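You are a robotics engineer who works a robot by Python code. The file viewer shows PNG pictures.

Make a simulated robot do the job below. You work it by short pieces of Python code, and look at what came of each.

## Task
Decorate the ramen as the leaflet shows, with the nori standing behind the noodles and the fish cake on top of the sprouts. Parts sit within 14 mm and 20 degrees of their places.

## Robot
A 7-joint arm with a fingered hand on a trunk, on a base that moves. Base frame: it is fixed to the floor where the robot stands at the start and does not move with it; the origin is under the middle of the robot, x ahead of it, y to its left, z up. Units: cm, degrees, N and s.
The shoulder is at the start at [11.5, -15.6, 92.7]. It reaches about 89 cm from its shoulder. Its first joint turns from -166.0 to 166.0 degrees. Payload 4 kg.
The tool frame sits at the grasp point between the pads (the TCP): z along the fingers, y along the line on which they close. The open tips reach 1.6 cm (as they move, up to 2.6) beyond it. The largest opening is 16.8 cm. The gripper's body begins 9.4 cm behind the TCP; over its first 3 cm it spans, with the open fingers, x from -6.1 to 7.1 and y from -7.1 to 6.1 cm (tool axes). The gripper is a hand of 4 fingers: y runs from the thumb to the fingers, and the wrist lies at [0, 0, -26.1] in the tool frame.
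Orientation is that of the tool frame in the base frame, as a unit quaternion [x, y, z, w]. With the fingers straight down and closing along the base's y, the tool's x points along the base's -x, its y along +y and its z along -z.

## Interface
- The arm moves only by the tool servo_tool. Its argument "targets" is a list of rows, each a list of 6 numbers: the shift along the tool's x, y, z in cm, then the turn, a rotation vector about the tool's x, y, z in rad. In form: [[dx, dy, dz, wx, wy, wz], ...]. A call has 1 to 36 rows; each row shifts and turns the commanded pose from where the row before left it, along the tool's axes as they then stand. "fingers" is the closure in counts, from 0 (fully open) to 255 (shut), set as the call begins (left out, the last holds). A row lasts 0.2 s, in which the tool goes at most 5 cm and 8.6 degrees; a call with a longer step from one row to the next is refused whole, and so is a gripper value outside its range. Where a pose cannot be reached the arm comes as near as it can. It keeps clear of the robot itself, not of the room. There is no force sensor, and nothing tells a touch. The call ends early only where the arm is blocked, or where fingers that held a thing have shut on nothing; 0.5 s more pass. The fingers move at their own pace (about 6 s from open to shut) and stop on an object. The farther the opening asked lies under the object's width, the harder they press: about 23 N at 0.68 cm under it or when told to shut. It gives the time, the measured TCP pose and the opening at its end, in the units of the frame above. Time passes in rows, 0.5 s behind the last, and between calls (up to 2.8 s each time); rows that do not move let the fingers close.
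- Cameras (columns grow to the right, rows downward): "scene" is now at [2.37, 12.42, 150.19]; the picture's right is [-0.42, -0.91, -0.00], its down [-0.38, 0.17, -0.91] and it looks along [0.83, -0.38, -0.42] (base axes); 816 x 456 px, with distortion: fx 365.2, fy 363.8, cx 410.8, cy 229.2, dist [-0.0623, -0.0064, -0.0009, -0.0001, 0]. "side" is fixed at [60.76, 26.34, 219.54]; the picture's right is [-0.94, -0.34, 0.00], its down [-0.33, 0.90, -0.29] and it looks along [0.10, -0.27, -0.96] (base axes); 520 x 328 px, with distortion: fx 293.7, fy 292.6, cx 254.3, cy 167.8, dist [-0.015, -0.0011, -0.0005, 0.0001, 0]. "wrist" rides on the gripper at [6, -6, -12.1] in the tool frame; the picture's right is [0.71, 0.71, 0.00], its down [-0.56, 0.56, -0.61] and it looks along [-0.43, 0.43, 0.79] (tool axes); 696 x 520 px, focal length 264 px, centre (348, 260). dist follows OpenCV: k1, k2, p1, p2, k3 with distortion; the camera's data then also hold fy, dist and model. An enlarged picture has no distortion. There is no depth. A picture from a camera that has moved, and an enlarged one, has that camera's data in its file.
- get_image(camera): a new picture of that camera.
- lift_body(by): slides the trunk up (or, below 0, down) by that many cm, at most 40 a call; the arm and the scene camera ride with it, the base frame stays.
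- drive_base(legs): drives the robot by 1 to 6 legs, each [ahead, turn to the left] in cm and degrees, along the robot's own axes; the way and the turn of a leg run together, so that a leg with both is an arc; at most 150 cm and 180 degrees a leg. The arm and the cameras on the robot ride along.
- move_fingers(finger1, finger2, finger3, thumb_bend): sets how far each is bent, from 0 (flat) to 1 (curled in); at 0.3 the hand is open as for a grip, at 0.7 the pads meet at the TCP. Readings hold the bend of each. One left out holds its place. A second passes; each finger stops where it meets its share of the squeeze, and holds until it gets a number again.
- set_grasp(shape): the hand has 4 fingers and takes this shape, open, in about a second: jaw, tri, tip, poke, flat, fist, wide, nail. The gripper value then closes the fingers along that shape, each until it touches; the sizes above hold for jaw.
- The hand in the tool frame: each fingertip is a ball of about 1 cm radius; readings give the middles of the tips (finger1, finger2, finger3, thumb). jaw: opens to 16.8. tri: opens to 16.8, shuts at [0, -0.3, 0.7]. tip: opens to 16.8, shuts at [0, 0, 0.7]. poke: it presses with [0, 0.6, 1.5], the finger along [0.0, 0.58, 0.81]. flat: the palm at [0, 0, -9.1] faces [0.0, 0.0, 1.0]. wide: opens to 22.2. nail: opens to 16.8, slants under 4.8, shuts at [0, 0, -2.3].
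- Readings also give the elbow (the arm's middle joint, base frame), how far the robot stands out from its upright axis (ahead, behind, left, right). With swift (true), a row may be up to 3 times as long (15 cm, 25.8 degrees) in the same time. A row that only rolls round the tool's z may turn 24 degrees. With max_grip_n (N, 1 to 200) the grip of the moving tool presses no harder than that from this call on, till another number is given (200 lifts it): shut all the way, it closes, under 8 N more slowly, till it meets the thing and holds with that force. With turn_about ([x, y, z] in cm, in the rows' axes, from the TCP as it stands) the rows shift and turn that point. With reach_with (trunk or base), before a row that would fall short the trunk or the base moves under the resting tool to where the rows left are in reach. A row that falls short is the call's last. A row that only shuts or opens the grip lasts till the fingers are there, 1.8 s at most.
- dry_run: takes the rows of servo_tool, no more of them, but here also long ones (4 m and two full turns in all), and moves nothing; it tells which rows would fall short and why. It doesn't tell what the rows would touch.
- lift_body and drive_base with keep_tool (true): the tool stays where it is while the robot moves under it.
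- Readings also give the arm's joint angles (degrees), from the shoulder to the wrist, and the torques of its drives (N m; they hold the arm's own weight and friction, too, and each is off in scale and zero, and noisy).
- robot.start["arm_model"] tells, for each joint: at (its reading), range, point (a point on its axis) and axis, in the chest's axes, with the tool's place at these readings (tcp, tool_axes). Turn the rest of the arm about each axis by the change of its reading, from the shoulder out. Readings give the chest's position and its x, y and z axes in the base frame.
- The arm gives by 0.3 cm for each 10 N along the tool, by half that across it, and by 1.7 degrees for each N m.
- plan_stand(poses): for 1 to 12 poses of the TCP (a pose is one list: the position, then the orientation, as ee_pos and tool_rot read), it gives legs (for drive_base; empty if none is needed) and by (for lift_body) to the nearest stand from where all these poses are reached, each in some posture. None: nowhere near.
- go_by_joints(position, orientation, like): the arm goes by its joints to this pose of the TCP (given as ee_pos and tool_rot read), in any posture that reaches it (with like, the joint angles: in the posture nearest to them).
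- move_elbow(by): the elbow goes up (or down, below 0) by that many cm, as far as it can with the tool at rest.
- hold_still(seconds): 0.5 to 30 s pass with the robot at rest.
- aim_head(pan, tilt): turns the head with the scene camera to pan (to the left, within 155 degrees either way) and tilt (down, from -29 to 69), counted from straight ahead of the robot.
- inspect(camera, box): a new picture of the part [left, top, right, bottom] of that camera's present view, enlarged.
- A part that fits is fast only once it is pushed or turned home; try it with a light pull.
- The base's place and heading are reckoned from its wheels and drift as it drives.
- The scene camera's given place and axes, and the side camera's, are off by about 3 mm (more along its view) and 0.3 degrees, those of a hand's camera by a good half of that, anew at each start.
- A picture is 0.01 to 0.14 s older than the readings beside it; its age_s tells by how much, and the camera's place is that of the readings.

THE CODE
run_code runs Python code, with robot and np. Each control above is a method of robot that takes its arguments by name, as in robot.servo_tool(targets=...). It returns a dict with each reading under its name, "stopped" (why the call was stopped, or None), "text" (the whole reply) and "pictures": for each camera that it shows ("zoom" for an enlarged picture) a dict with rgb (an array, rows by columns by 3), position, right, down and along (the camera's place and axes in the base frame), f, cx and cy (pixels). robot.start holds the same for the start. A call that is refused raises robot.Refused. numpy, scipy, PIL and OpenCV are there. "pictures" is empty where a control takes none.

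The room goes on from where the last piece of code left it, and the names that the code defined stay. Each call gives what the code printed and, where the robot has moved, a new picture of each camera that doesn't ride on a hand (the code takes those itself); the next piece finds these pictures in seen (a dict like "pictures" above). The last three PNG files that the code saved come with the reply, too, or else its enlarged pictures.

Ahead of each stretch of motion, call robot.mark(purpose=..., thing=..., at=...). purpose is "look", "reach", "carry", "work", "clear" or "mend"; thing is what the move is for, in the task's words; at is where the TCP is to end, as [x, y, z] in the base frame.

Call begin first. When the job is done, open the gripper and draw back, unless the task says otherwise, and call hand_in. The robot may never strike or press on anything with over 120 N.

Request:
begin()

```text
The code runs in /workdir/runs/start0.
time_s: 0.0
ee_pos: [28.06, -27.13, 112.83]
tool_rot: [0.0, 1.0, 0.0, 0.0]
finger_gap: 16.78
shape: jaw
bend: [0.3, 0.3, 0.3, 0.3]
fingertips: [[9.33, -0.01, 0.65], [-0.09, 9.35, 0.75], [-9.29, 0.02, 0.6], [0.02, -9.28, 0.63]]
joint angles: [70.5, -35.6, -20.8, 92.5, 0.0, 108.3, -124.9]
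joint torques: [-0.3, -0.43, -2.65, -5.96, -0.02, -0.11, -0.07]
elbow: [6.85, -12.36, 126.57]
trunk travel left (down, up): [-49.1, 9.9]
robot x, y, heading: [0.02, -0.34, 0.1]
stands out: [38.5, 25.5, 26.7, 37.7]
chest position: [0.05, 0.1, 100.77]
chest axes: [[1.0, 0.0, 0.0], [0.0, 1.0, 0.0], [0.0, 0.0, 1.0]]
head pan, tilt: [-24.8, 24.6]
at 0 s; pictures: scene, side
```

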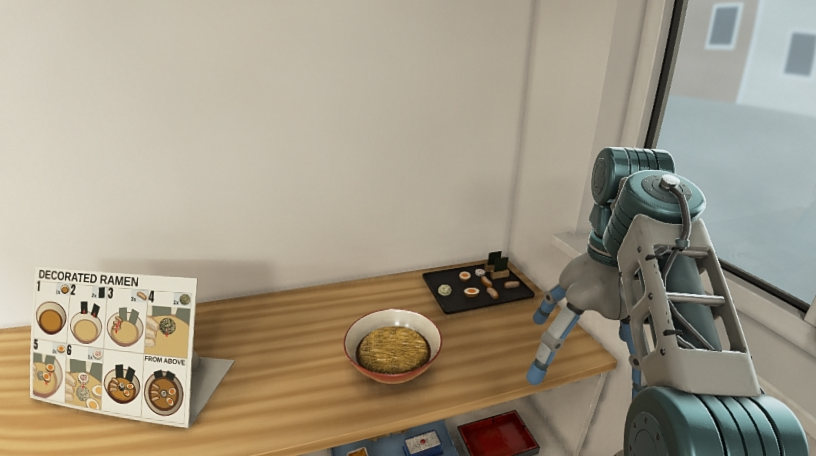

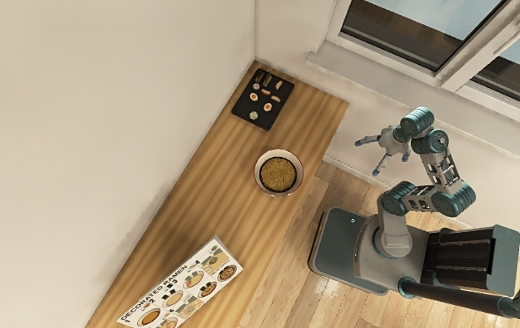

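```python
print(robot.start.keys())
print(robot.start['arm_model'])
from PIL import Image
def save(p,name,scale=1):
    im=Image.fromarray(np.asarray(p['rgb']).astype(np.uint8))
    if scale!=1: im=im.resize((int(im.width*scale),int(im.height*scale)),Image.LANCZOS)
    im.save(name)
r=robot.inspect(camera='scene',box=[20,255,210,435]); print(r['text']); z=r['pictures']['zoom']; print(z['rgb'].shape); save(z,'a.png')
r=robot.inspect(camera='scene',box=[415,240,545,325]); z2=r['pictures']['zoom']; save(z2,'b.png')
r=robot.inspect(camera='scene',box=[330,295,460,395]); z3=r['pictures']['zoom']; save(z3,'c.png')
print({k:v for k,v in z3.items() if k!='rgb'})
```

```text
dict_keys(['stopped', 'text', 'time_s', 'ee_pos', 'tool_rot', 'finger_gap', 'shape', 'bend', 'fingertips', 'joint angles', 'joint torques', 'elbow', 'trunk travel left (down, up)', 'robot x, y, heading', 'stands out', 'chest position', 'chest axes', 'head pan, tilt', 'pictures', 'arm_model'])
{'at': [70.47, -35.57, -20.8, 92.52, -0.03, 108.28, -124.88], 'range': [[-164.0, 164.0], [-135.0, 135.0], [-84.0, 118.0], [2.0, 147.0], [-84.0, 84.0], [-115.0, 115.0], [-172.0, 172.0]], 'point': [[6.0, 0.0, -15.97], [11.55, -15.64, -7.97], [11.55, -15.64, 0.01], [6.67, -12.23, 25.8], [22.22, -23.08, 35.85], [28.05, -27.14, 38.2], [28.05, -27.14, 31.2]], 'axis': [[0.0, 0.0, -1.0], [0.0, 0.0, -1.0], [0.5721, 0.8202, -0.0001], [0.5721, 0.8202, -0.0001], [0.2573, -0.1795, -0.9495], [0.5718, 0.8204, -0.0002], [-0.0001, -0.0002, -1.0]], 'slides': [False, False, False, False, False, False, False], 'tcp': [28.05, -27.15, 12.12], 'tool_axes': [[-1.0, 0.0, 0.0001], [0.0, 1.0, -0.0002], [-0.0001, -0.0002, -1.0]]}
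2.06 times; it has an f, cx and cy of its own
(453, 816, 3)
{'position': array([  2.37,  12.42, 150.19]), 'right': array([-4.196e-01, -9.077e-01, -1.000e-04]), 'down': array([-0.3774,  0.1745, -0.9095]), 'along': array([ 0.8255, -0.3816, -0.4158]), 'f': 1599.6, 'cx': 478.6, 'cy': -290.2, 'age_s': 0.042}
at 0 s; pictures: a.png, b.png, c.png
```

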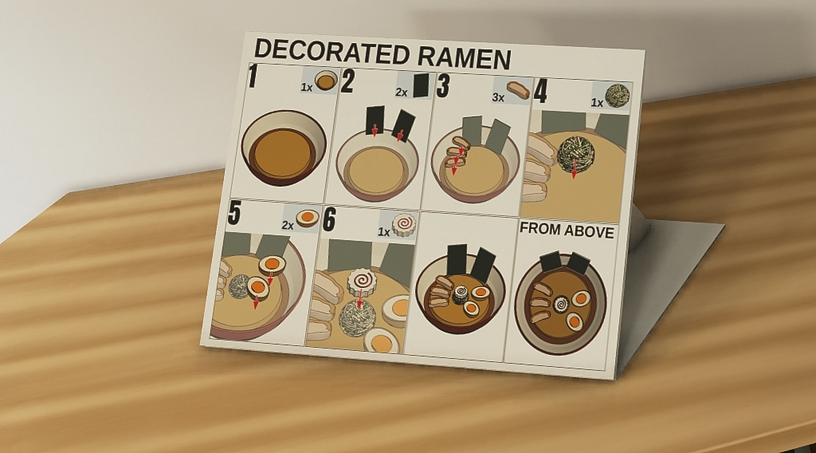

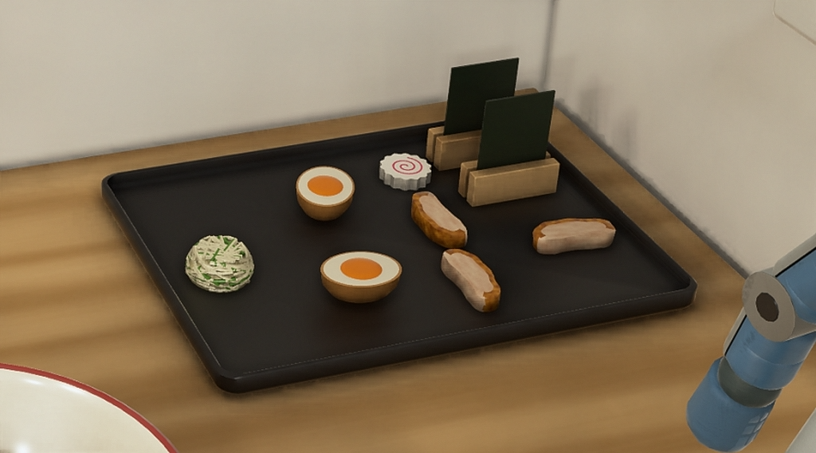

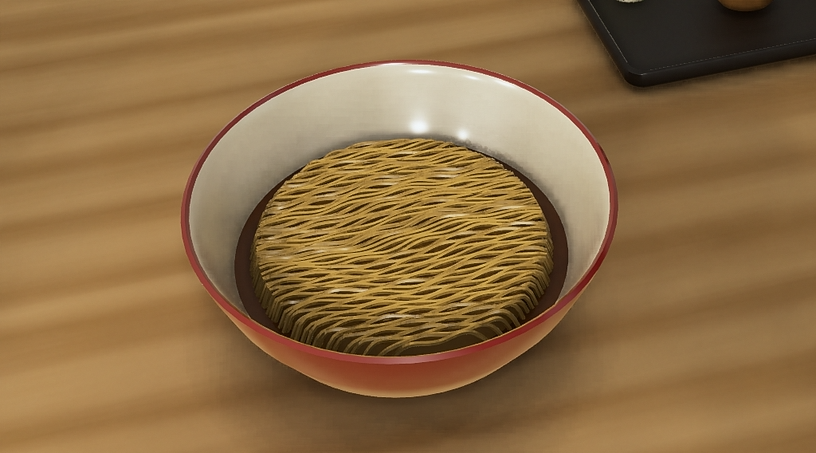

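```python
def insp(cam,box,name=None,scale=1):
    r=robot.inspect(camera=cam,box=box); p=r['pictures']['zoom']; print(r['text'],p['rgb'].shape)
    if name: save(p,name,scale)
    return p
L1=insp('scene',[135,355,195,425],'a.png',2)
L2=insp('scene',[95,350,155,415],'b.png',2)
L3=insp('scene',[62,280,152,355],'c.png',2)
```

```text
5.61 times; it has an f, cx and cy of its own (453, 816, 3)
5.86 times; it has an f, cx and cy of its own (453, 816, 3)
5.28 times; it has an f, cx and cy of its own (453, 816, 3)
at 0 s; pictures: a.png, b.png, c.png
```

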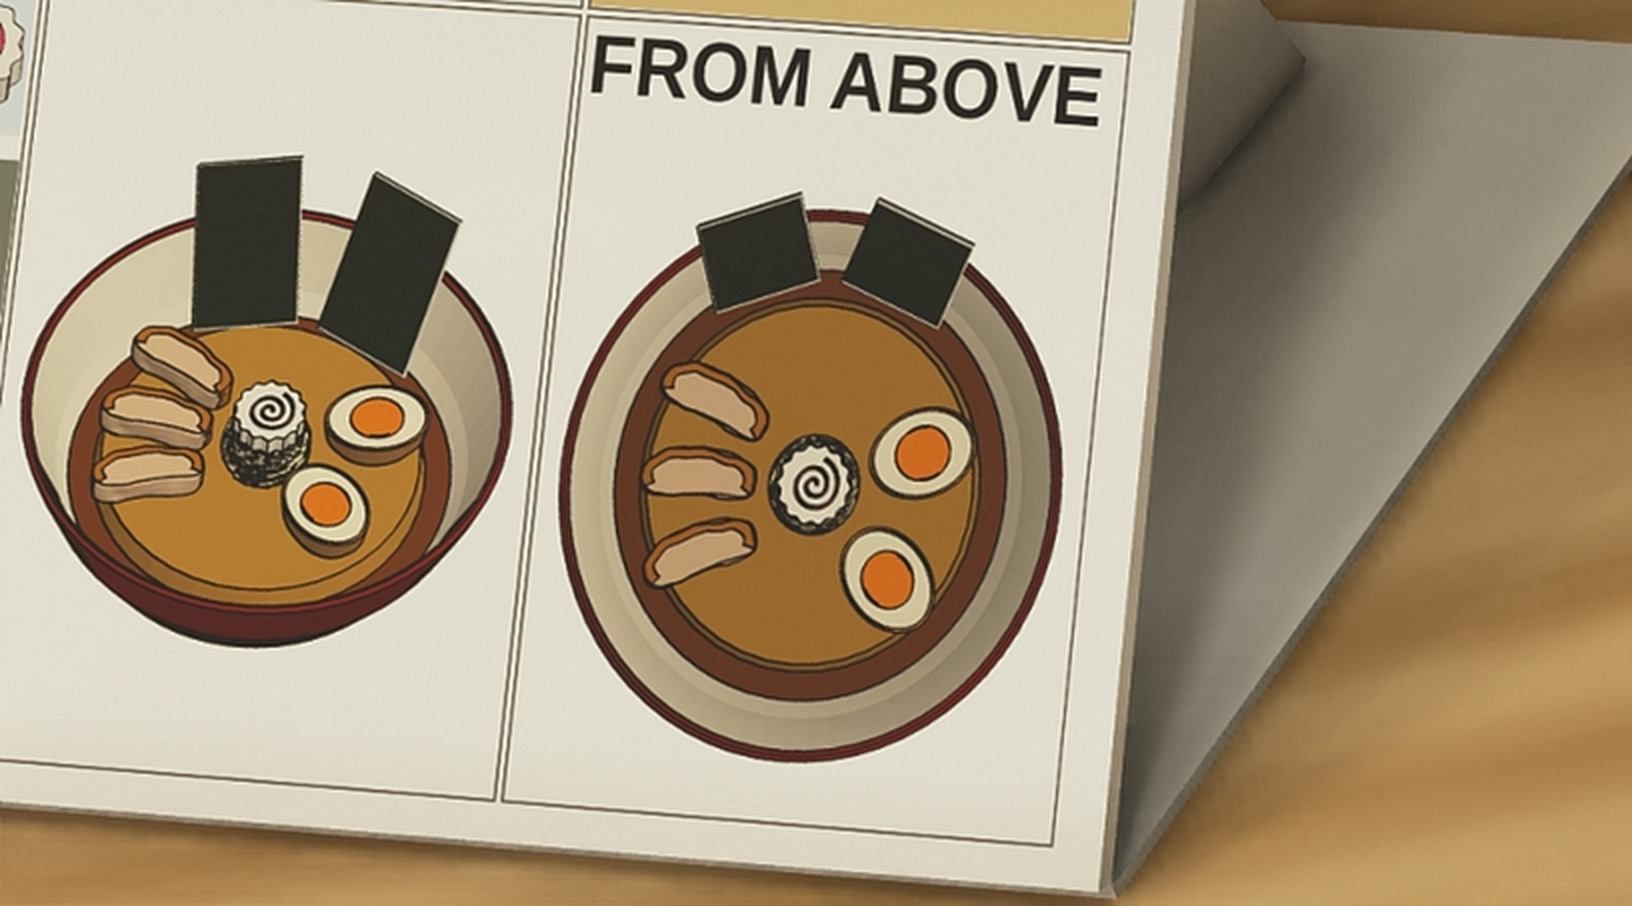

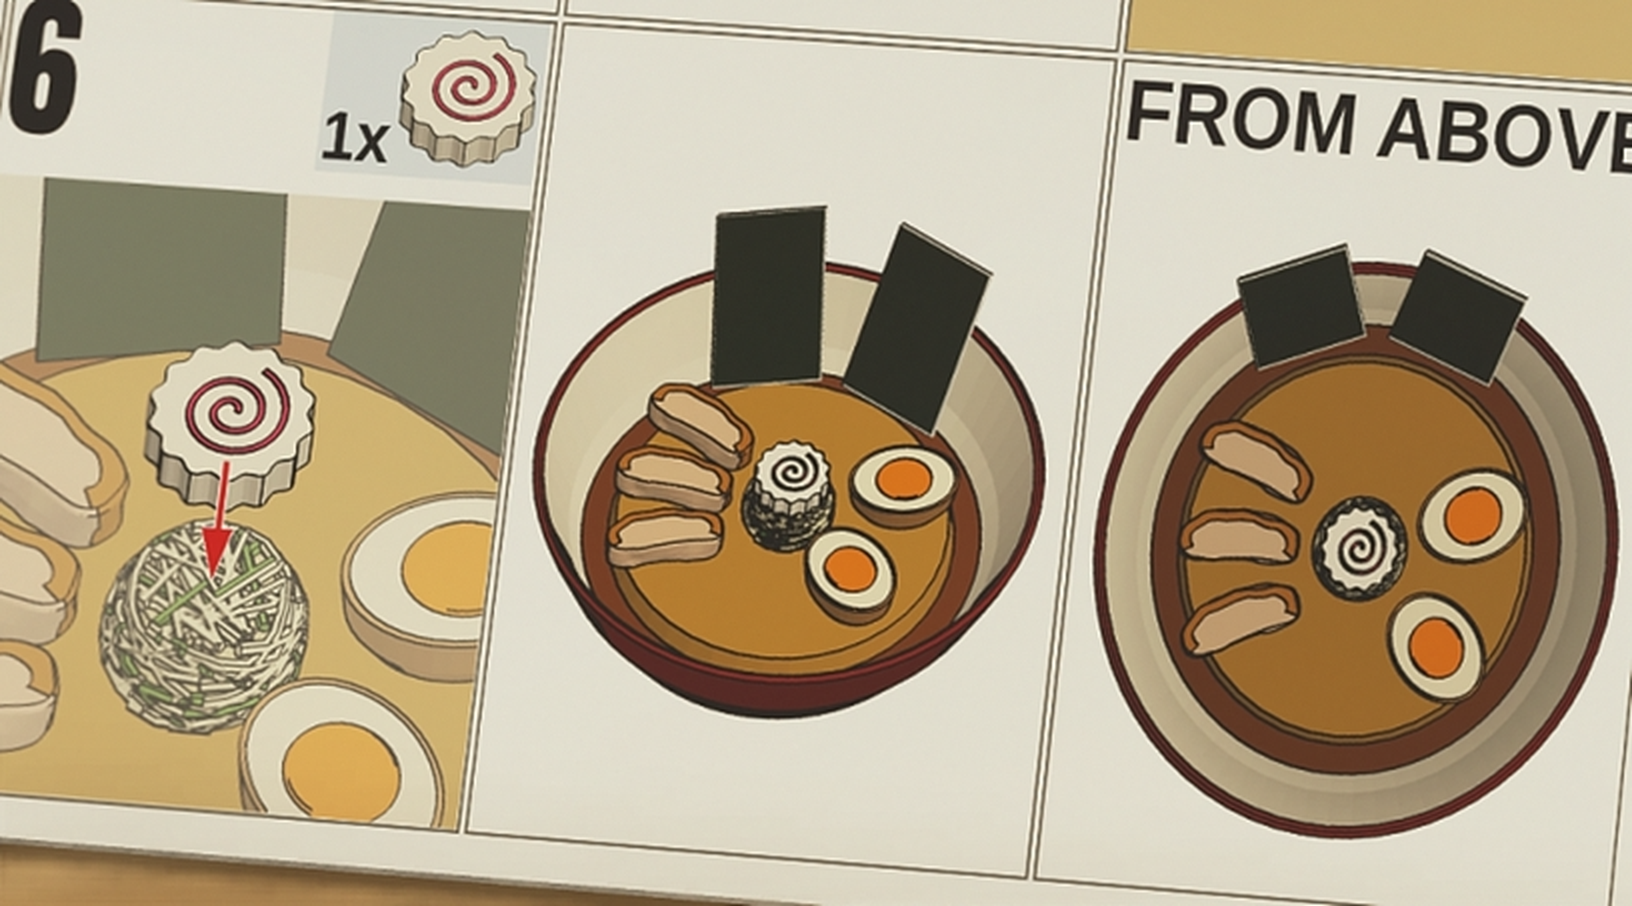

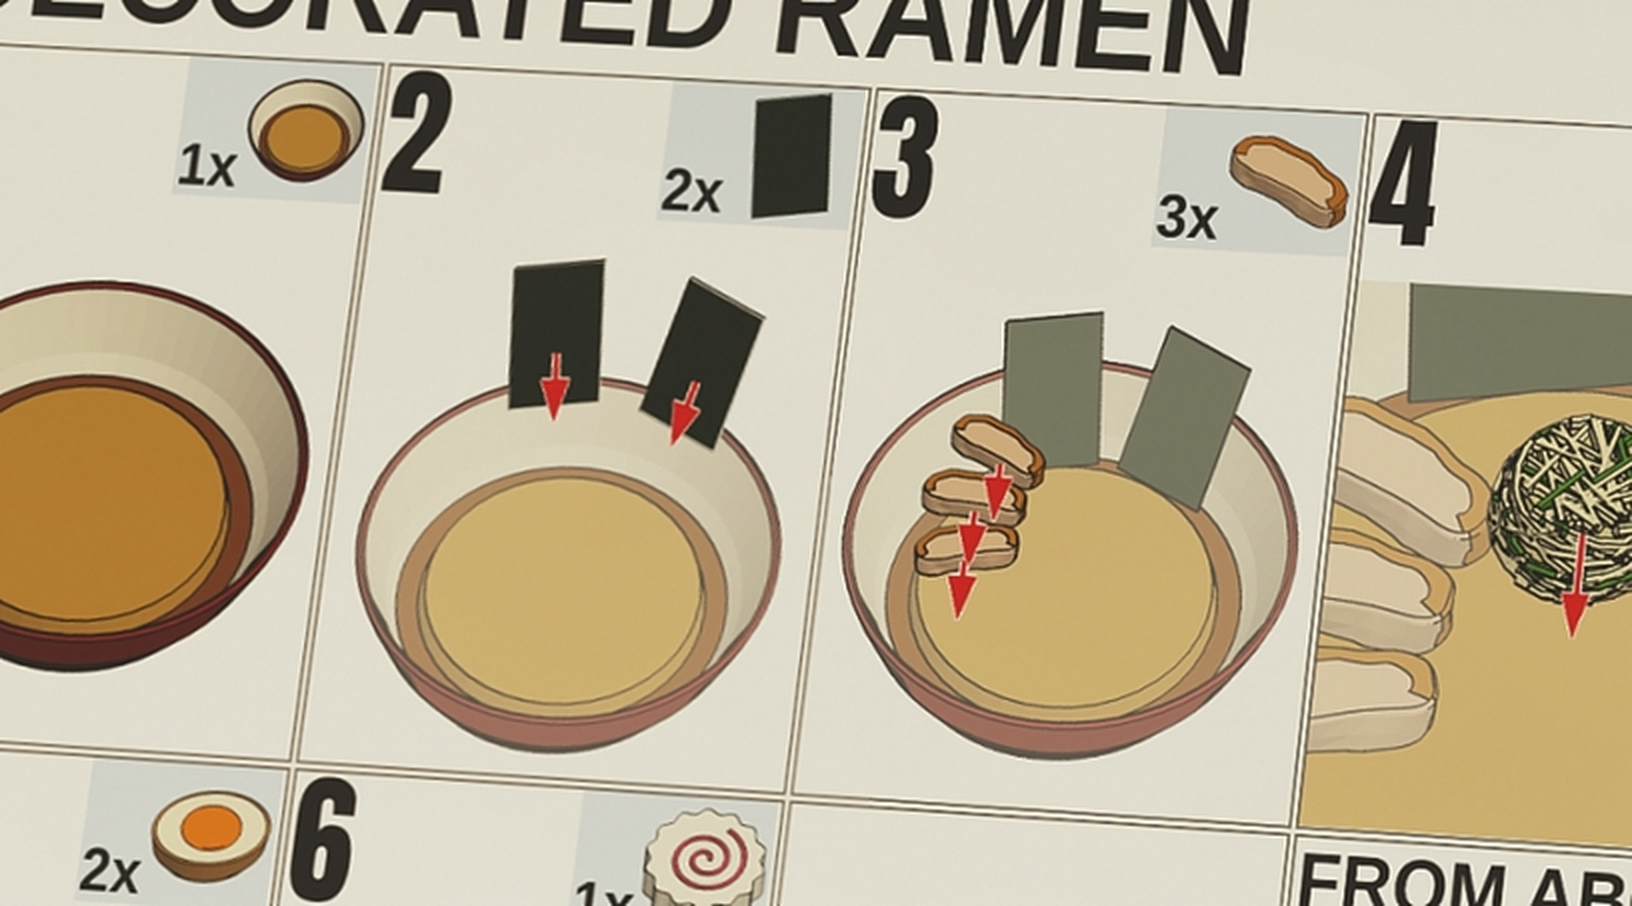

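```python
S_tray=insp('side',[220,62,307,134],'a.png',2)
S_bowl=insp('side',[240,143,320,203],'b.png',2)
S_leaf=insp('side',[110,225,255,328],'c.png',2)
for p in (S_tray,S_bowl,S_leaf): print({k:v for k,v in p.items() if k!='rgb'})
```

```text
4.52 times; it has an f, cx and cy of its own (327, 520, 3)
5.43 times; it has an f, cx and cy of its own (327, 520, 3)
3.12 times; it has an f, cx and cy of its own (327, 520, 3)
{'position': array([ 60.76,  26.34, 219.54]), 'right': array([-0.9393, -0.3431,  0.    ]), 'down': array([-0.3284,  0.8991, -0.2894]), 'along': array([ 0.0993, -0.2718, -0.9572]), 'f': 1326.8, 'cx': 218.3, 'cy': 480.7, 'age_s': 0.045}
{'position': array([ 60.76,  26.34, 219.54]), 'right': array([-0.9393, -0.3431,  0.    ]), 'down': array([-0.3284,  0.8991, -0.2894]), 'along': array([ 0.0993, -0.2718, -0.9572]), 'f': 1594.3, 'cx': 120.0, 'cy': 135.2, 'age_s': 0.045}
{'position': array([ 60.76,  26.34, 219.54]), 'right': array([-0.9393, -0.3431,  0.    ]), 'down': array([-0.3284,  0.8991, -0.2894]), 'along': array([ 0.0993, -0.2718, -0.9572]), 'f': 916.6, 'cx': 486.1, 'cy': -179.4, 'age_s': 0.045}
at 0 s; pictures: a.png, b.png, c.png
```

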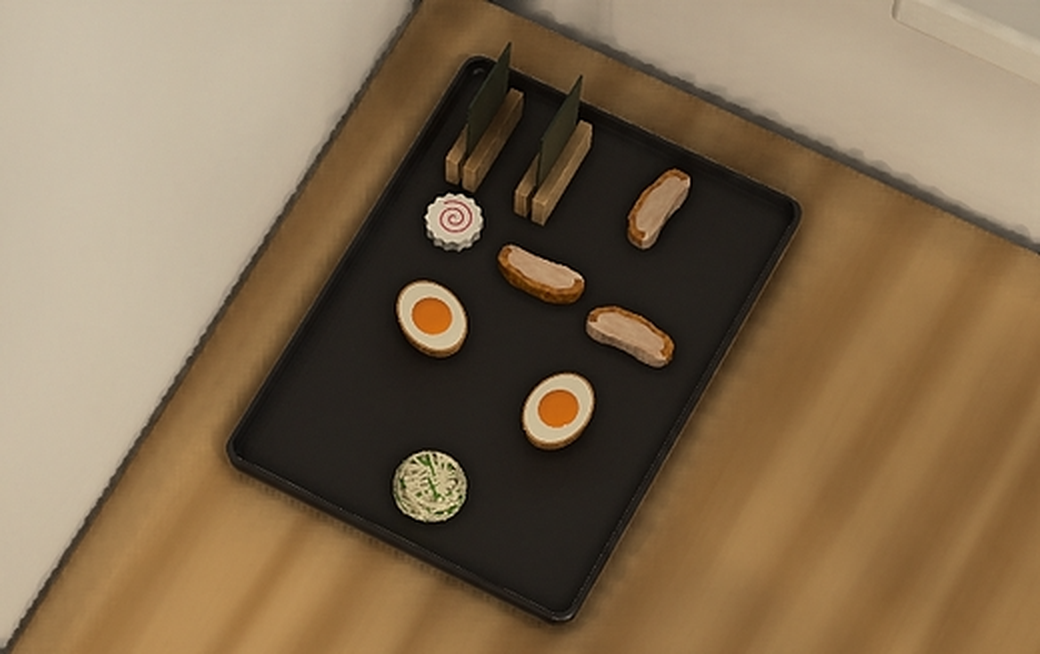

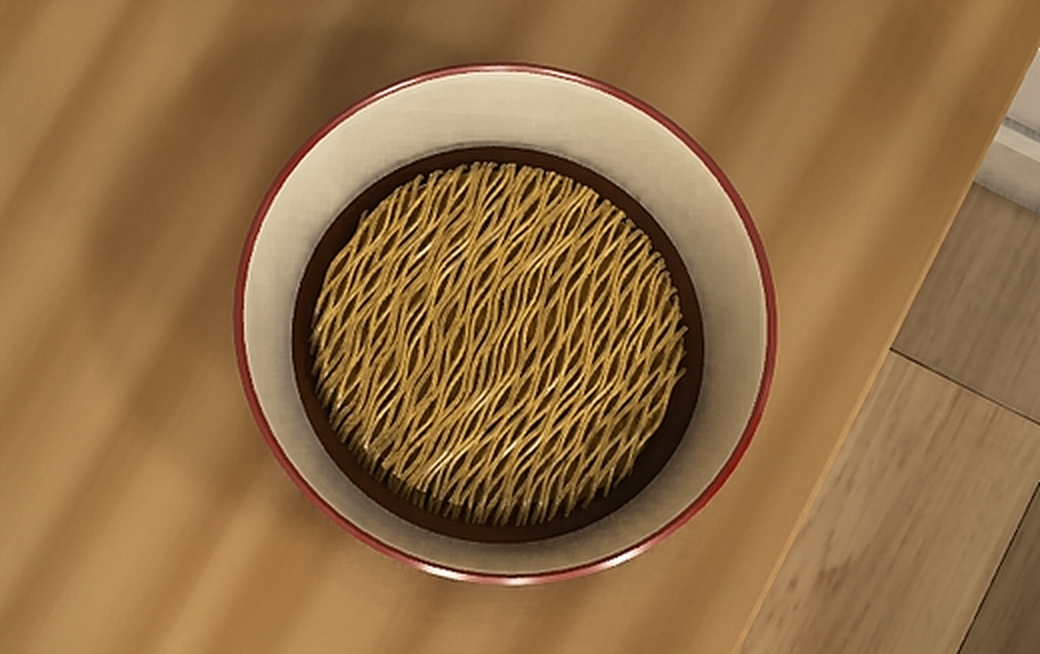

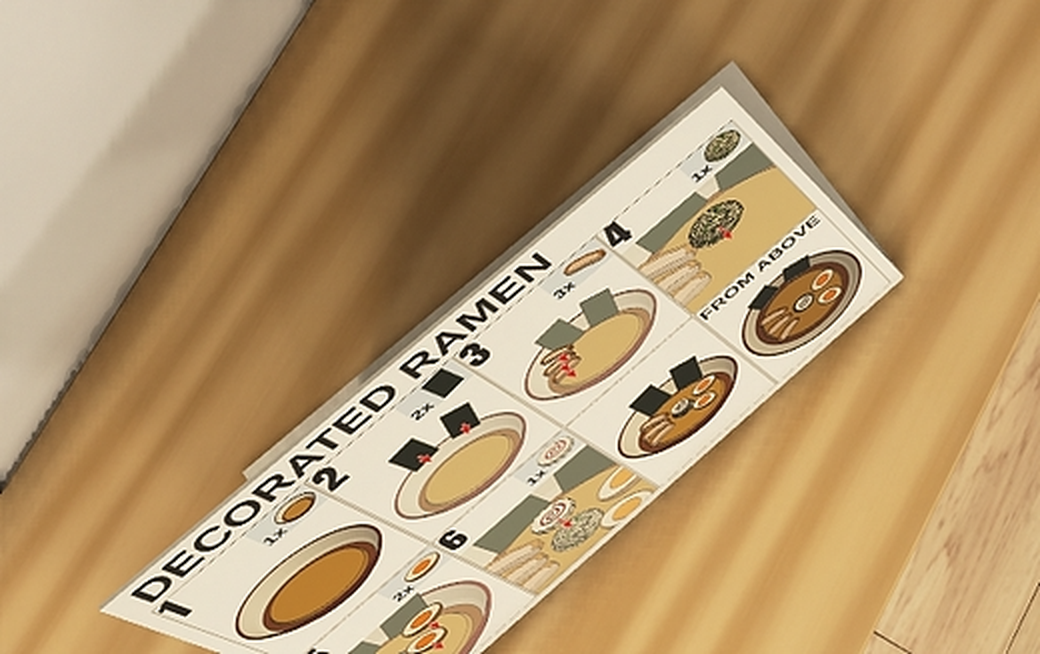

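```python
import cv2
from scipy.spatial.transform import Rotation as Rot
from scipy.optimize import least_squares
np.set_printoptions(precision=2,suppress=True,linewidth=160)
def ray(p,u,v,s=1):
    u=(u+0.5)/s-0.5; v=(v+0.5)/s-0.5
    fy=p.get('fy',p['f'])
    x=(u-p['cx'])/p['f']; y=(v-p['cy'])/fy
    if p.get('dist') is not None:
        K=np.array([[p['f'],0,p['cx']],[0,fy,p['cy']],[0,0,1]])
        x,y=cv2.undistortPoints(np.array([[[u,v]]],float),K,np.array(p['dist'],float))[0,0]
    d=np.array(p['along'])+x*np.array(p['right'])+y*np.array(p['down'])
    return np.array(p['position'],float),d/np.linalg.norm(d)
def proj(p,P,s=1):
    P=np.atleast_2d(P)-np.array(p['position'])
    z=P@np.array(p['along']); x=P@np.array(p['right'])/z; y=P@np.array(p['down'])/z
    if p.get('dist') is not None:
        k1,k2,p1,p2,k3=p['dist']; r2=x*x+y*y; g=1+k1*r2+k2*r2**2+k3*r2**3
        x,y=x*g+2*p1*x*y+p2*(r2+2*x*x), y*g+p1*(r2+2*y*y)+2*p2*x*y
    uv=np.stack([p['cx']+p['f']*x,p['cy']+p.get('fy',p['f'])*y],1)
    return (uv+0.5)*s-0.5
def tri(*rays):
    A=np.zeros((3,3));b=np.zeros(3)
    for o,d in rays:
        M=np.eye(3)-np.outer(d,d);A+=M;b+=M@o
    P=np.linalg.solve(A,b)
    e=[np.linalg.norm(np.cross(P-o,d)) for o,d in rays]
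    return P,np.array(e)
def onz(r,z):
    o,d=r; return o+d*(z-o[2])/d[2]
pts={'fish':((405,166),(455,217)),'eggA':((325,186),(432,315)),'eggB':((361,268),(558,408)),
'spr':((220,255),(430,483)),'n1L':((452,67),(469,104)),'n1R':((518,58),(511,43)),'n2L':((486,100),(541,140)),'n2R':((554,90),(582,75)),
'trayFL':((229,383),(567,615)),'trayFR':((694,285),(800,208)),'trayBL':((104,180),(228,452)),
'rack2R':((558,162),(592,125)),'rack2L':((472,177),(545,203)),'rack2Lb':((472,206),(543,225))}
for k,(a,b) in pts.items():
    print(k,*tri(ray(z2,*a),ray(S_tray,*b,s=2)))
```

```text
fish [ 89.1  -53.88  85.68] [0.22 0.22]
eggA [ 87.96 -46.96  86.6 ] [0.2 0.2]
eggB [ 79.33 -43.89  86.65] [0.16 0.16]
spr [ 84.51 -37.36  86.21] [0.11 0.11]
n1L [ 89.47 -57.11  92.03] [0.18 0.18]
n1R [ 88.59 -61.63  92.09] [0.16 0.16]
n2L [ 84.92 -56.33  92.08] [0.14 0.14]
n2R [ 84.17 -61.01  92.09] [0.17 0.17]
trayFL [ 74.88 -32.69  85.18] [0.31 0.31]
trayFR [ 70.61 -61.18  85.91] [0.15 0.15]
trayBL [ 95.91 -35.47  85.57] [0.22 0.22]
rack2R [ 83.44 -61.44  87.14] [0.17 0.17]
rack2L [ 84.31 -55.55  87.12] [0.29 0.29]
rack2Lb [ 84.3  -55.65  84.9 ] [0.16 0.16]
at 0 s; pictures: none, as the robot has not moved
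```

```python
def redpts(p):
    im=p['rgb'].astype(int); R,G,B=im[...,0],im[...,1],im[...,2]
    m=(R>G*2.0)&(R>90)&(abs(G-B)<14)
    return m
m1=redpts(z3); m2=redpts(S_bowl)
a=z3['rgb'].copy(); a[m1]=[0,255,0]; Image.fromarray(a).resize((1632,906)).save('a.png')
b=S_bowl['rgb'].copy(); b[m2]=[0,255,0]; Image.fromarray(b).resize((1040,654)).save('b.png')
save(z3,'c.png',2)
```

```text
at 0 s; pictures: a.png, b.png, c.png
```

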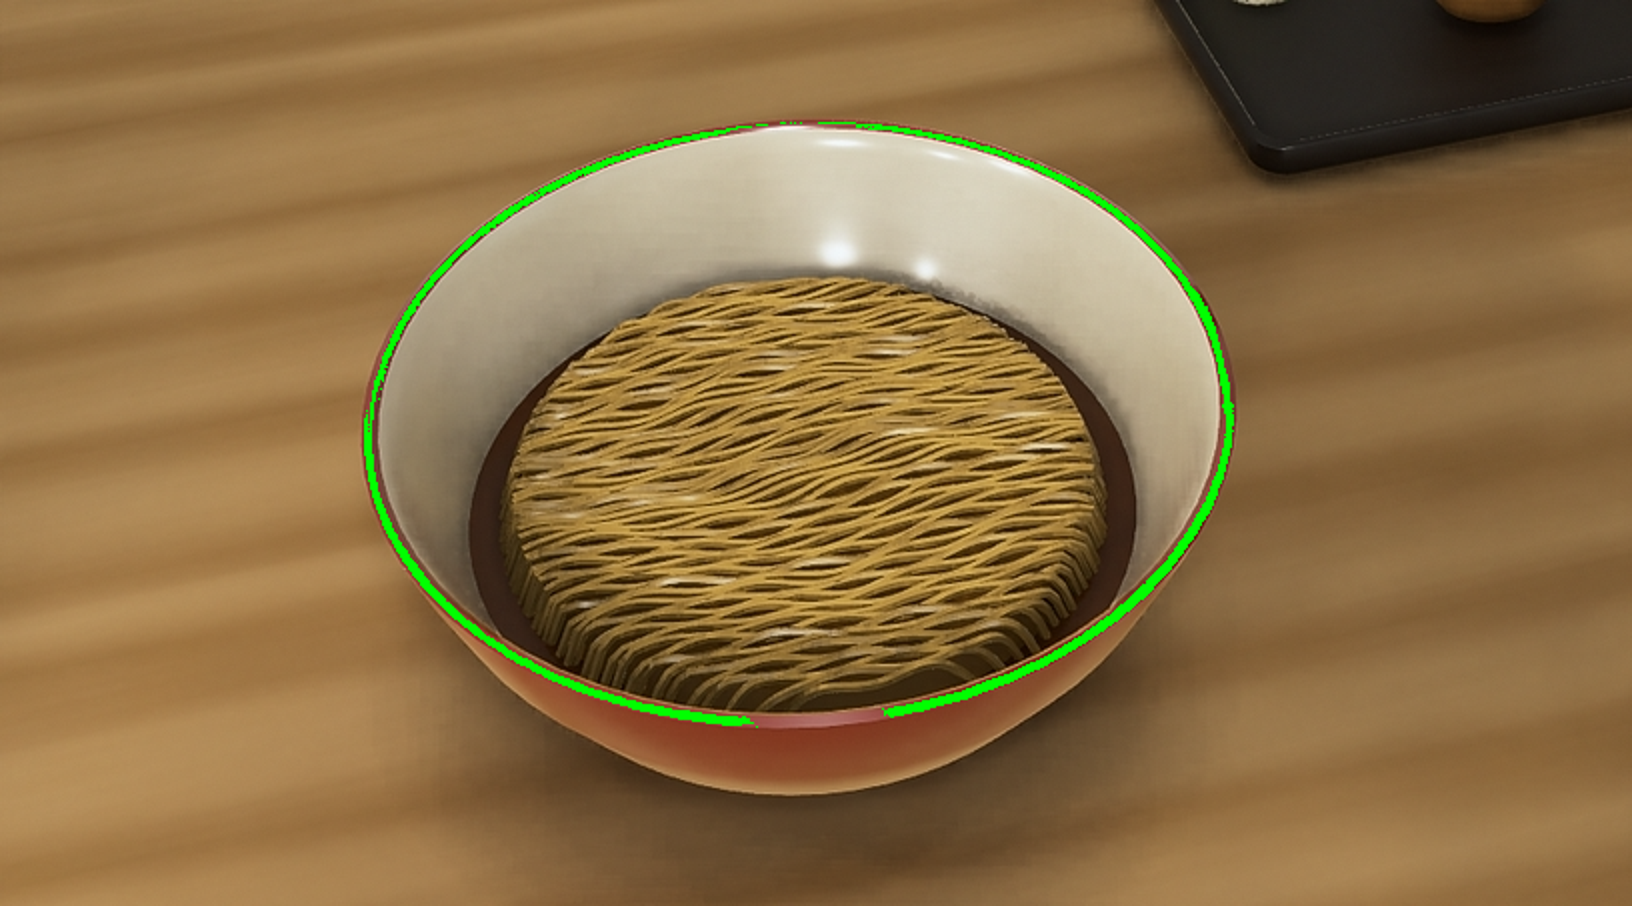

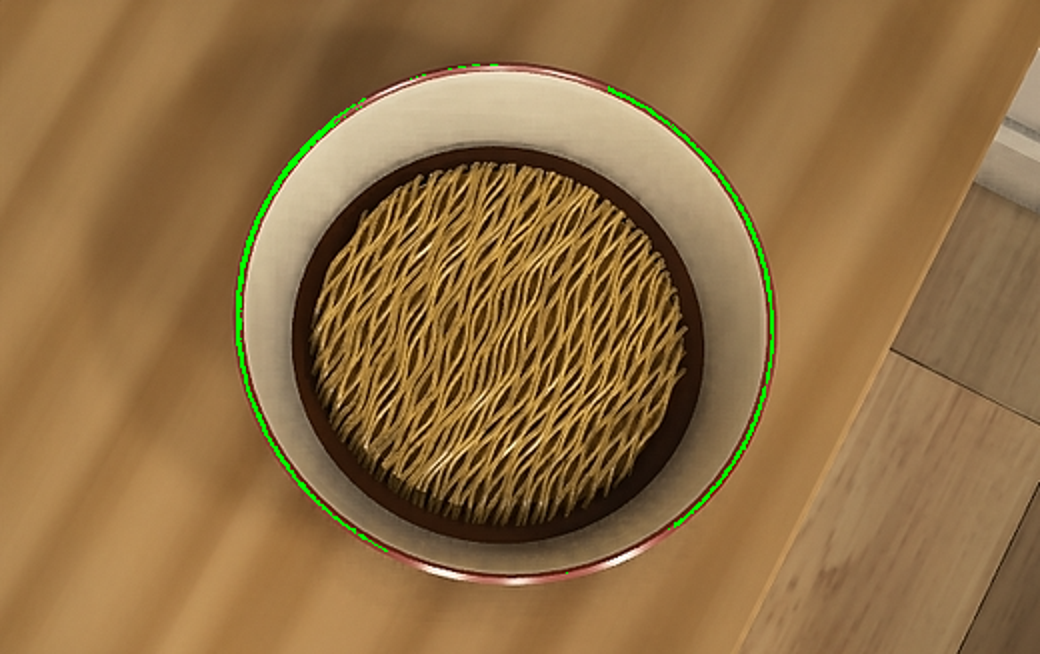

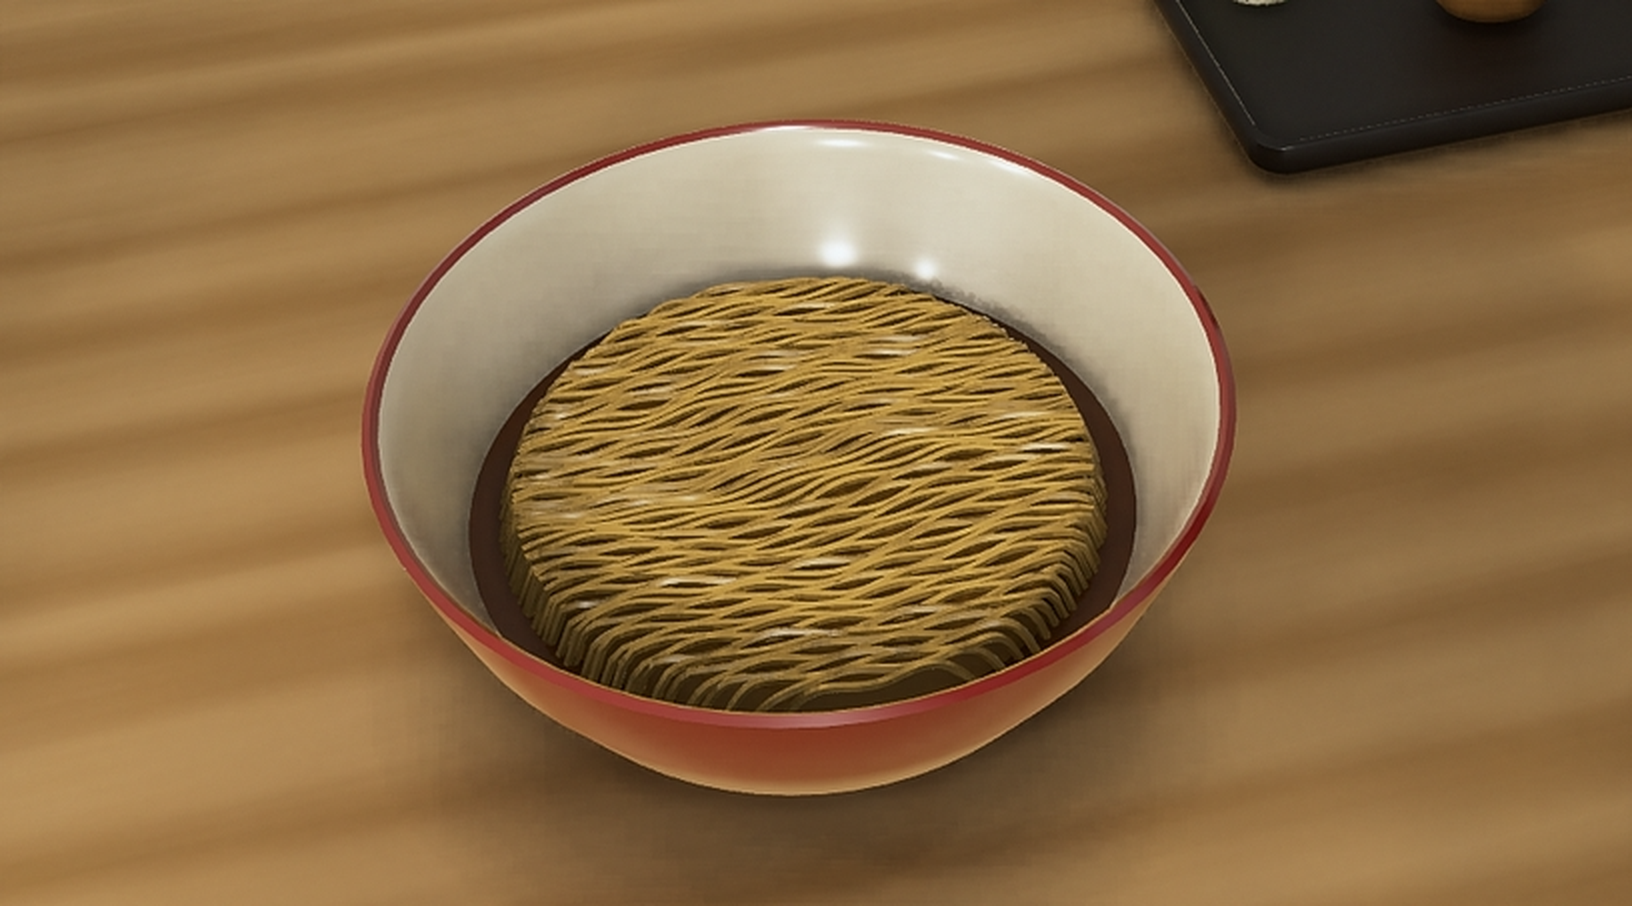

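```python
def rays_of(p,uv,s=1):
    return [ray(p,u,v,s) for u,v in uv]
def fitcircle(raysets,x0):
    O=np.array([r[0] for rs in raysets for r in rs]);D=np.array([r[1] for rs in raysets for r in rs])
    def f(x):
        P=O+D*((x[2]-O[:,2])/D[:,2])[:,None]
        return np.hypot(P[:,0]-x[0],P[:,1]-x[1])-x[3]
    s=least_squares(f,x0,loss='soft_l1',f_scale=0.2)
    return s.x,np.std(s.fun)
def fitc_z(rs,z,x0):
    P=np.array([onz(r,z) for r in rs])
    s=least_squares(lambda x:np.hypot(P[:,0]-x[0],P[:,1]-x[1])-x[2],x0,loss='soft_l1',f_scale=0.2)
    return s.x,np.std(s.fun)
uv1=np.argwhere(m1)[::10,::-1];uv2=np.argwhere(m2)[::3,::-1]
r1=rays_of(z3,uv1);r2=rays_of(S_bowl,uv2)
x,e=fitcircle([r1,r2],[65,-12,92,10]);print('rim',x,e)
print(fitc_z(r1,x[2],[65,-12,10]),fitc_z(r2,x[2],[65,-12,10]))
# soup edge
s1=rays_of(z3,[(470,530),(478,470),(500,425),(550,374),(480,595),(497,630),(1136,510),(1128,455),(1100,405),(1050,352),(1128,570),(1113,603)],2)
s2=rays_of(S_bowl,[(293,340),(704,350),(497,147),(500,542),(350,209),(641,205),(350,480),(646,484)],2)
print('soup',fitcircle([s1,s2],[65,-12,88,8]))
n1=rays_of(z3,[(515,490),(535,420),(580,360),(650,315),(720,288),(830,279),(930,298),(1010,335),(1065,390),(1095,470),(1075,550),(1020,620),(560,600),(530,550),(650,662),(930,665),(790,688)],2)
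n2=rays_of(S_bowl,[(315,330),(685,330),(497,163),(500,505),(360,217),(626,215),(370,450),(630,460)],2)
print('noodle top',fitcircle([n1,n2],[65,-12,88,8]))
# table edge, from side
sp=robot.start['pictures']['side']; sc=robot.start['pictures']['scene']
print({k:v for k,v in sp.items() if k!='rgb'})
print('table corner FR',tri(ray(sc,617,362),ray(sp,349,102)))
print('table corner BR',tri(ray(sc,507,256),ray(sp,256,60)))
for uv in [(349,102),(256,60),(228,327),(85,327)]:
    print(uv,onz(ray(sp,*uv),84.3))
```

```text
rim [ 62.94 -11.24  93.05  11.04] 0.13356830169669218
(array([ 62.94, -11.09,  11.03]), np.float64(0.0723426832021427)) (array([ 62.97, -11.47,  11.02]), np.float64(0.061366328396133915))
soup (array([ 62.92, -11.18,  89.37,   8.72]), np.float64(0.1424475940520789))
noodle top (array([ 63.08, -11.34,  90.17,   7.58]), np.float64(0.16833576855621069))
{'position': array([ 60.76,  26.34, 219.54]), 'right': array([-0.94, -0.34,  0.  ]), 'down': array([-0.33,  0.9 , -0.29]), 'along': array([ 0.1 , -0.27, -0.96]), 'f': 293.7, 'cx': 254.3, 'cy': 167.8, 'fy': 292.6, 'dist': array([-0.01, -0.  , -0.  ,  0.  ,  0.  ]), 'model': 'radial', 'age_s': 0.045}
table corner FR (array([ 41.04, -62.79,  83.07]), array([0.37, 0.37]))
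table corner BR (array([ 94.72, -69.42,  85.17]), array([0.07, 0.07]))
(349, 102) [ 41.02 -62.38  84.3 ]
(256, 60) [ 94.96 -69.96  84.3 ]
(228, 327) [61.27 56.77 84.3 ]
(85, 327) [117.2   77.57  84.3 ]
at 0 s; pictures: none, as the robot has not moved
```

```python
# panel corners in L1 (2x px)
pc=np.array([(587,17),(1130,53),(1053,846),(502,801)],float)
# plane of leaflet from vanishing directions
R_=[ray(L1,*q,s=2)[1] for q in pc]
ex=np.cross(np.cross(R_[0],R_[1]),np.cross(R_[3],R_[2])); ex/=np.linalg.norm(ex)
ey=np.cross(np.cross(R_[0],R_[3]),np.cross(R_[1],R_[2])); ey/=np.linalg.norm(ey)
print(ex,ey,ex@ey)
big=np.array(Image.fromarray(L1['rgb']).resize((1632,906),Image.LANCZOS))
H=cv2.getPerspectiveTransform(pc.astype(np.float32),np.array([(0,0),(1000,0),(1000,1300),(0,1300)],np.float32))
rect=cv2.warpPerspective(big,H,(1000,1300),flags=cv2.INTER_CUBIC)
im=rect.astype(int);m=(im[...,0]>im[...,1]*1.7)&(abs(im[...,1]-im[...,2])<12)&(im[...,0]>55)
yy,xx=np.nonzero(m);rr=np.hypot(xx-500,yy-740);k=(rr>400)&(rr<490)
el=cv2.fitEllipse(np.stack([xx[k],yy[k]],1).astype(np.float32));print(el)
Image.fromarray(rect).save('a.png')
def topmap(p,c,z,half,ppc=40,head=0):
    # up = heading direction, right = robot's right
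    n=int(2*half*ppc); u,v=np.meshgrid(np.arange(n),np.arange(n))
    a=np.radians(head); fw=np.array([np.cos(a),np.sin(a)]); rt=np.array([np.sin(a),-np.cos(a)])
    XY=np.array(c[:2])+((u-n/2)/ppc)[...,None]*rt+((n/2-v)/ppc)[...,None]*fw
    P=np.concatenate([XY,np.full((n,n,1),z)],2).reshape(-1,3)
    uv=proj(p,P).reshape(n,n,2).astype(np.float32)
    return cv2.remap(np.ascontiguousarray(p['rgb']),uv[...,0],uv[...,1],cv2.INTER_CUBIC)
t1=topmap(z3,[62.95,-11.2],90.2,12);t2=topmap(S_bowl,[62.95,-11.2],90.2,12)
Image.fromarray(np.hstack([t1,t2])).save('b.png')
for t in (t1,t2):
    g=cv2.GaussianBlur(t[...,1].astype(float),(0,0),1);gx=cv2.Sobel(g,-1,1,0);gy=cv2.Sobel(g,-1,0,1)
    u,v=np.meshgrid(np.arange(960),np.arange(960));k=np.hypot(u-480,v-480)<260
    print(np.degrees(0.5*np.arctan2(2*(gx*gy)[k].sum(),(gx**2-gy**2)[k].sum())))
```

```text
[0.49 0.87 0.  ] [-0.43  0.25 -0.87] 0.0027342857235624256
((497.06024169921875, 745.9553833007812), (888.0877685546875, 893.578369140625), 88.27745819091797)
-80.63526389527854
-80.02737929816497
at 0 s; pictures: a.png, b.png
```

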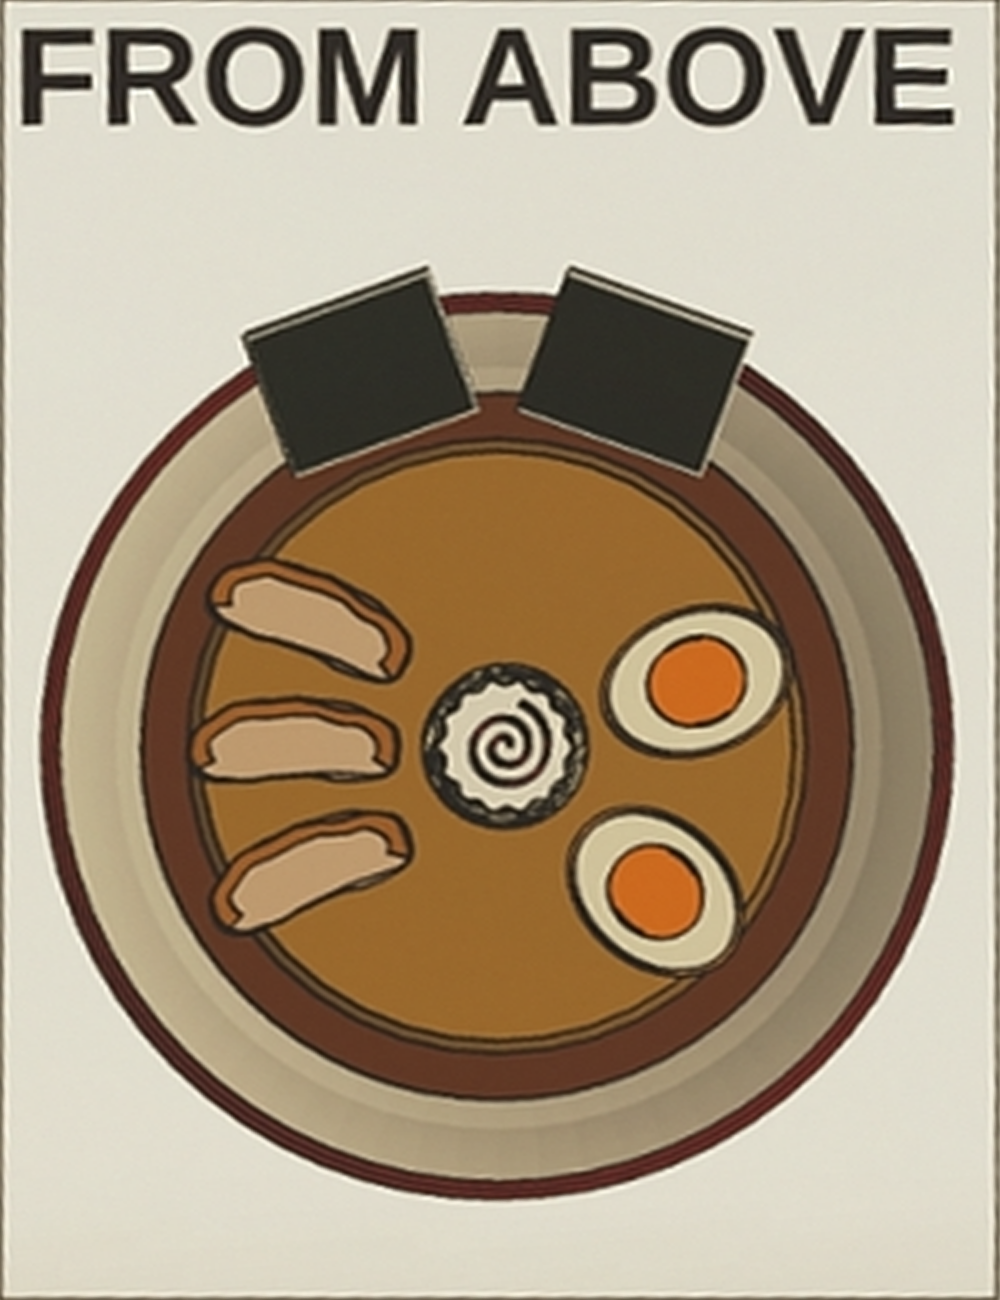

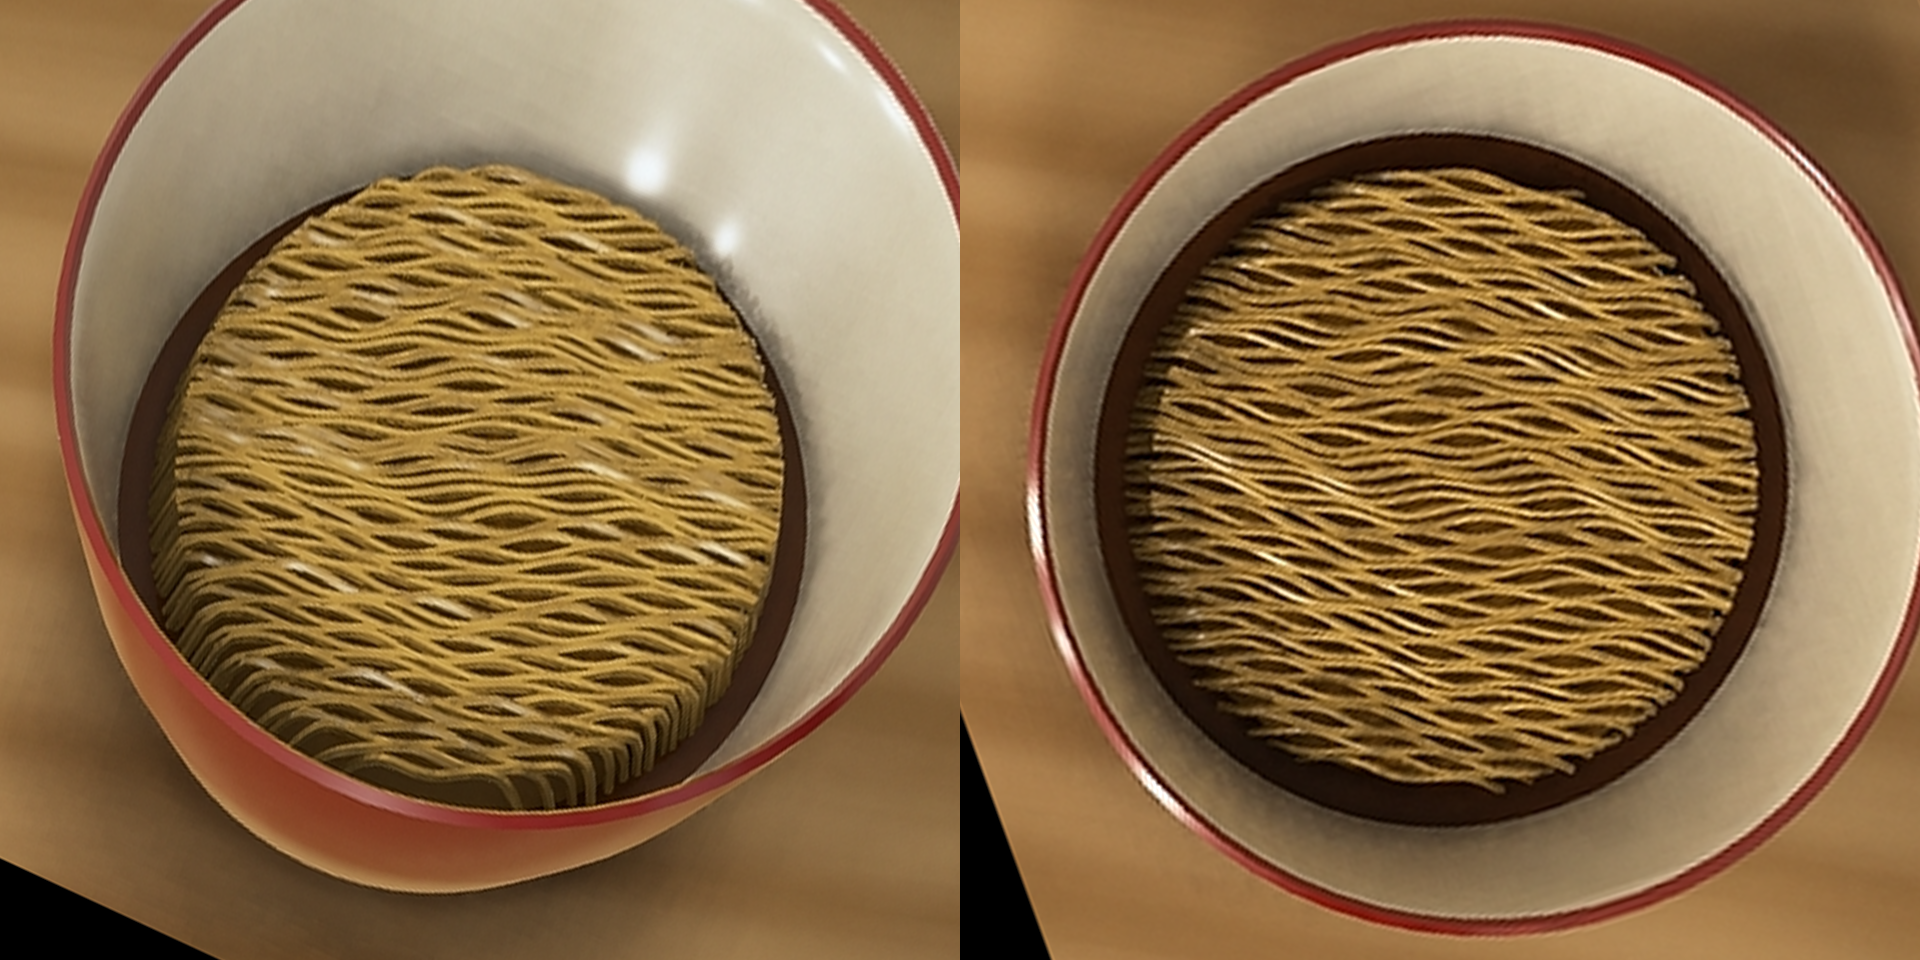

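```python
A=insp('side',[290,80,480,300],'a.png',3)
B=insp('scene',[440,170,680,400],'b.png',2)
w0=robot.get_image(camera='wrist')['pictures']['wrist'];save(w0,'c.png',2)
print({k:v for k,v in w0.items() if k!='rgb'})
```

```text
1.46 times; it has an f, cx and cy of its own (327, 520, 3)
1.85 times; it has an f, cx and cy of its own (453, 816, 3)
{'position': array([ 22.19, -33.12, 125.09]), 'right': array([-0.71,  0.71, -0.  ]), 'down': array([0.56, 0.56, 0.61]), 'along': array([ 0.43,  0.43, -0.79]), 'f': 264.2, 'cx': 348.0, 'cy': 260.0, 'age_s': 0.026}
at 0 s; pictures: a.png, b.png, c.png
```

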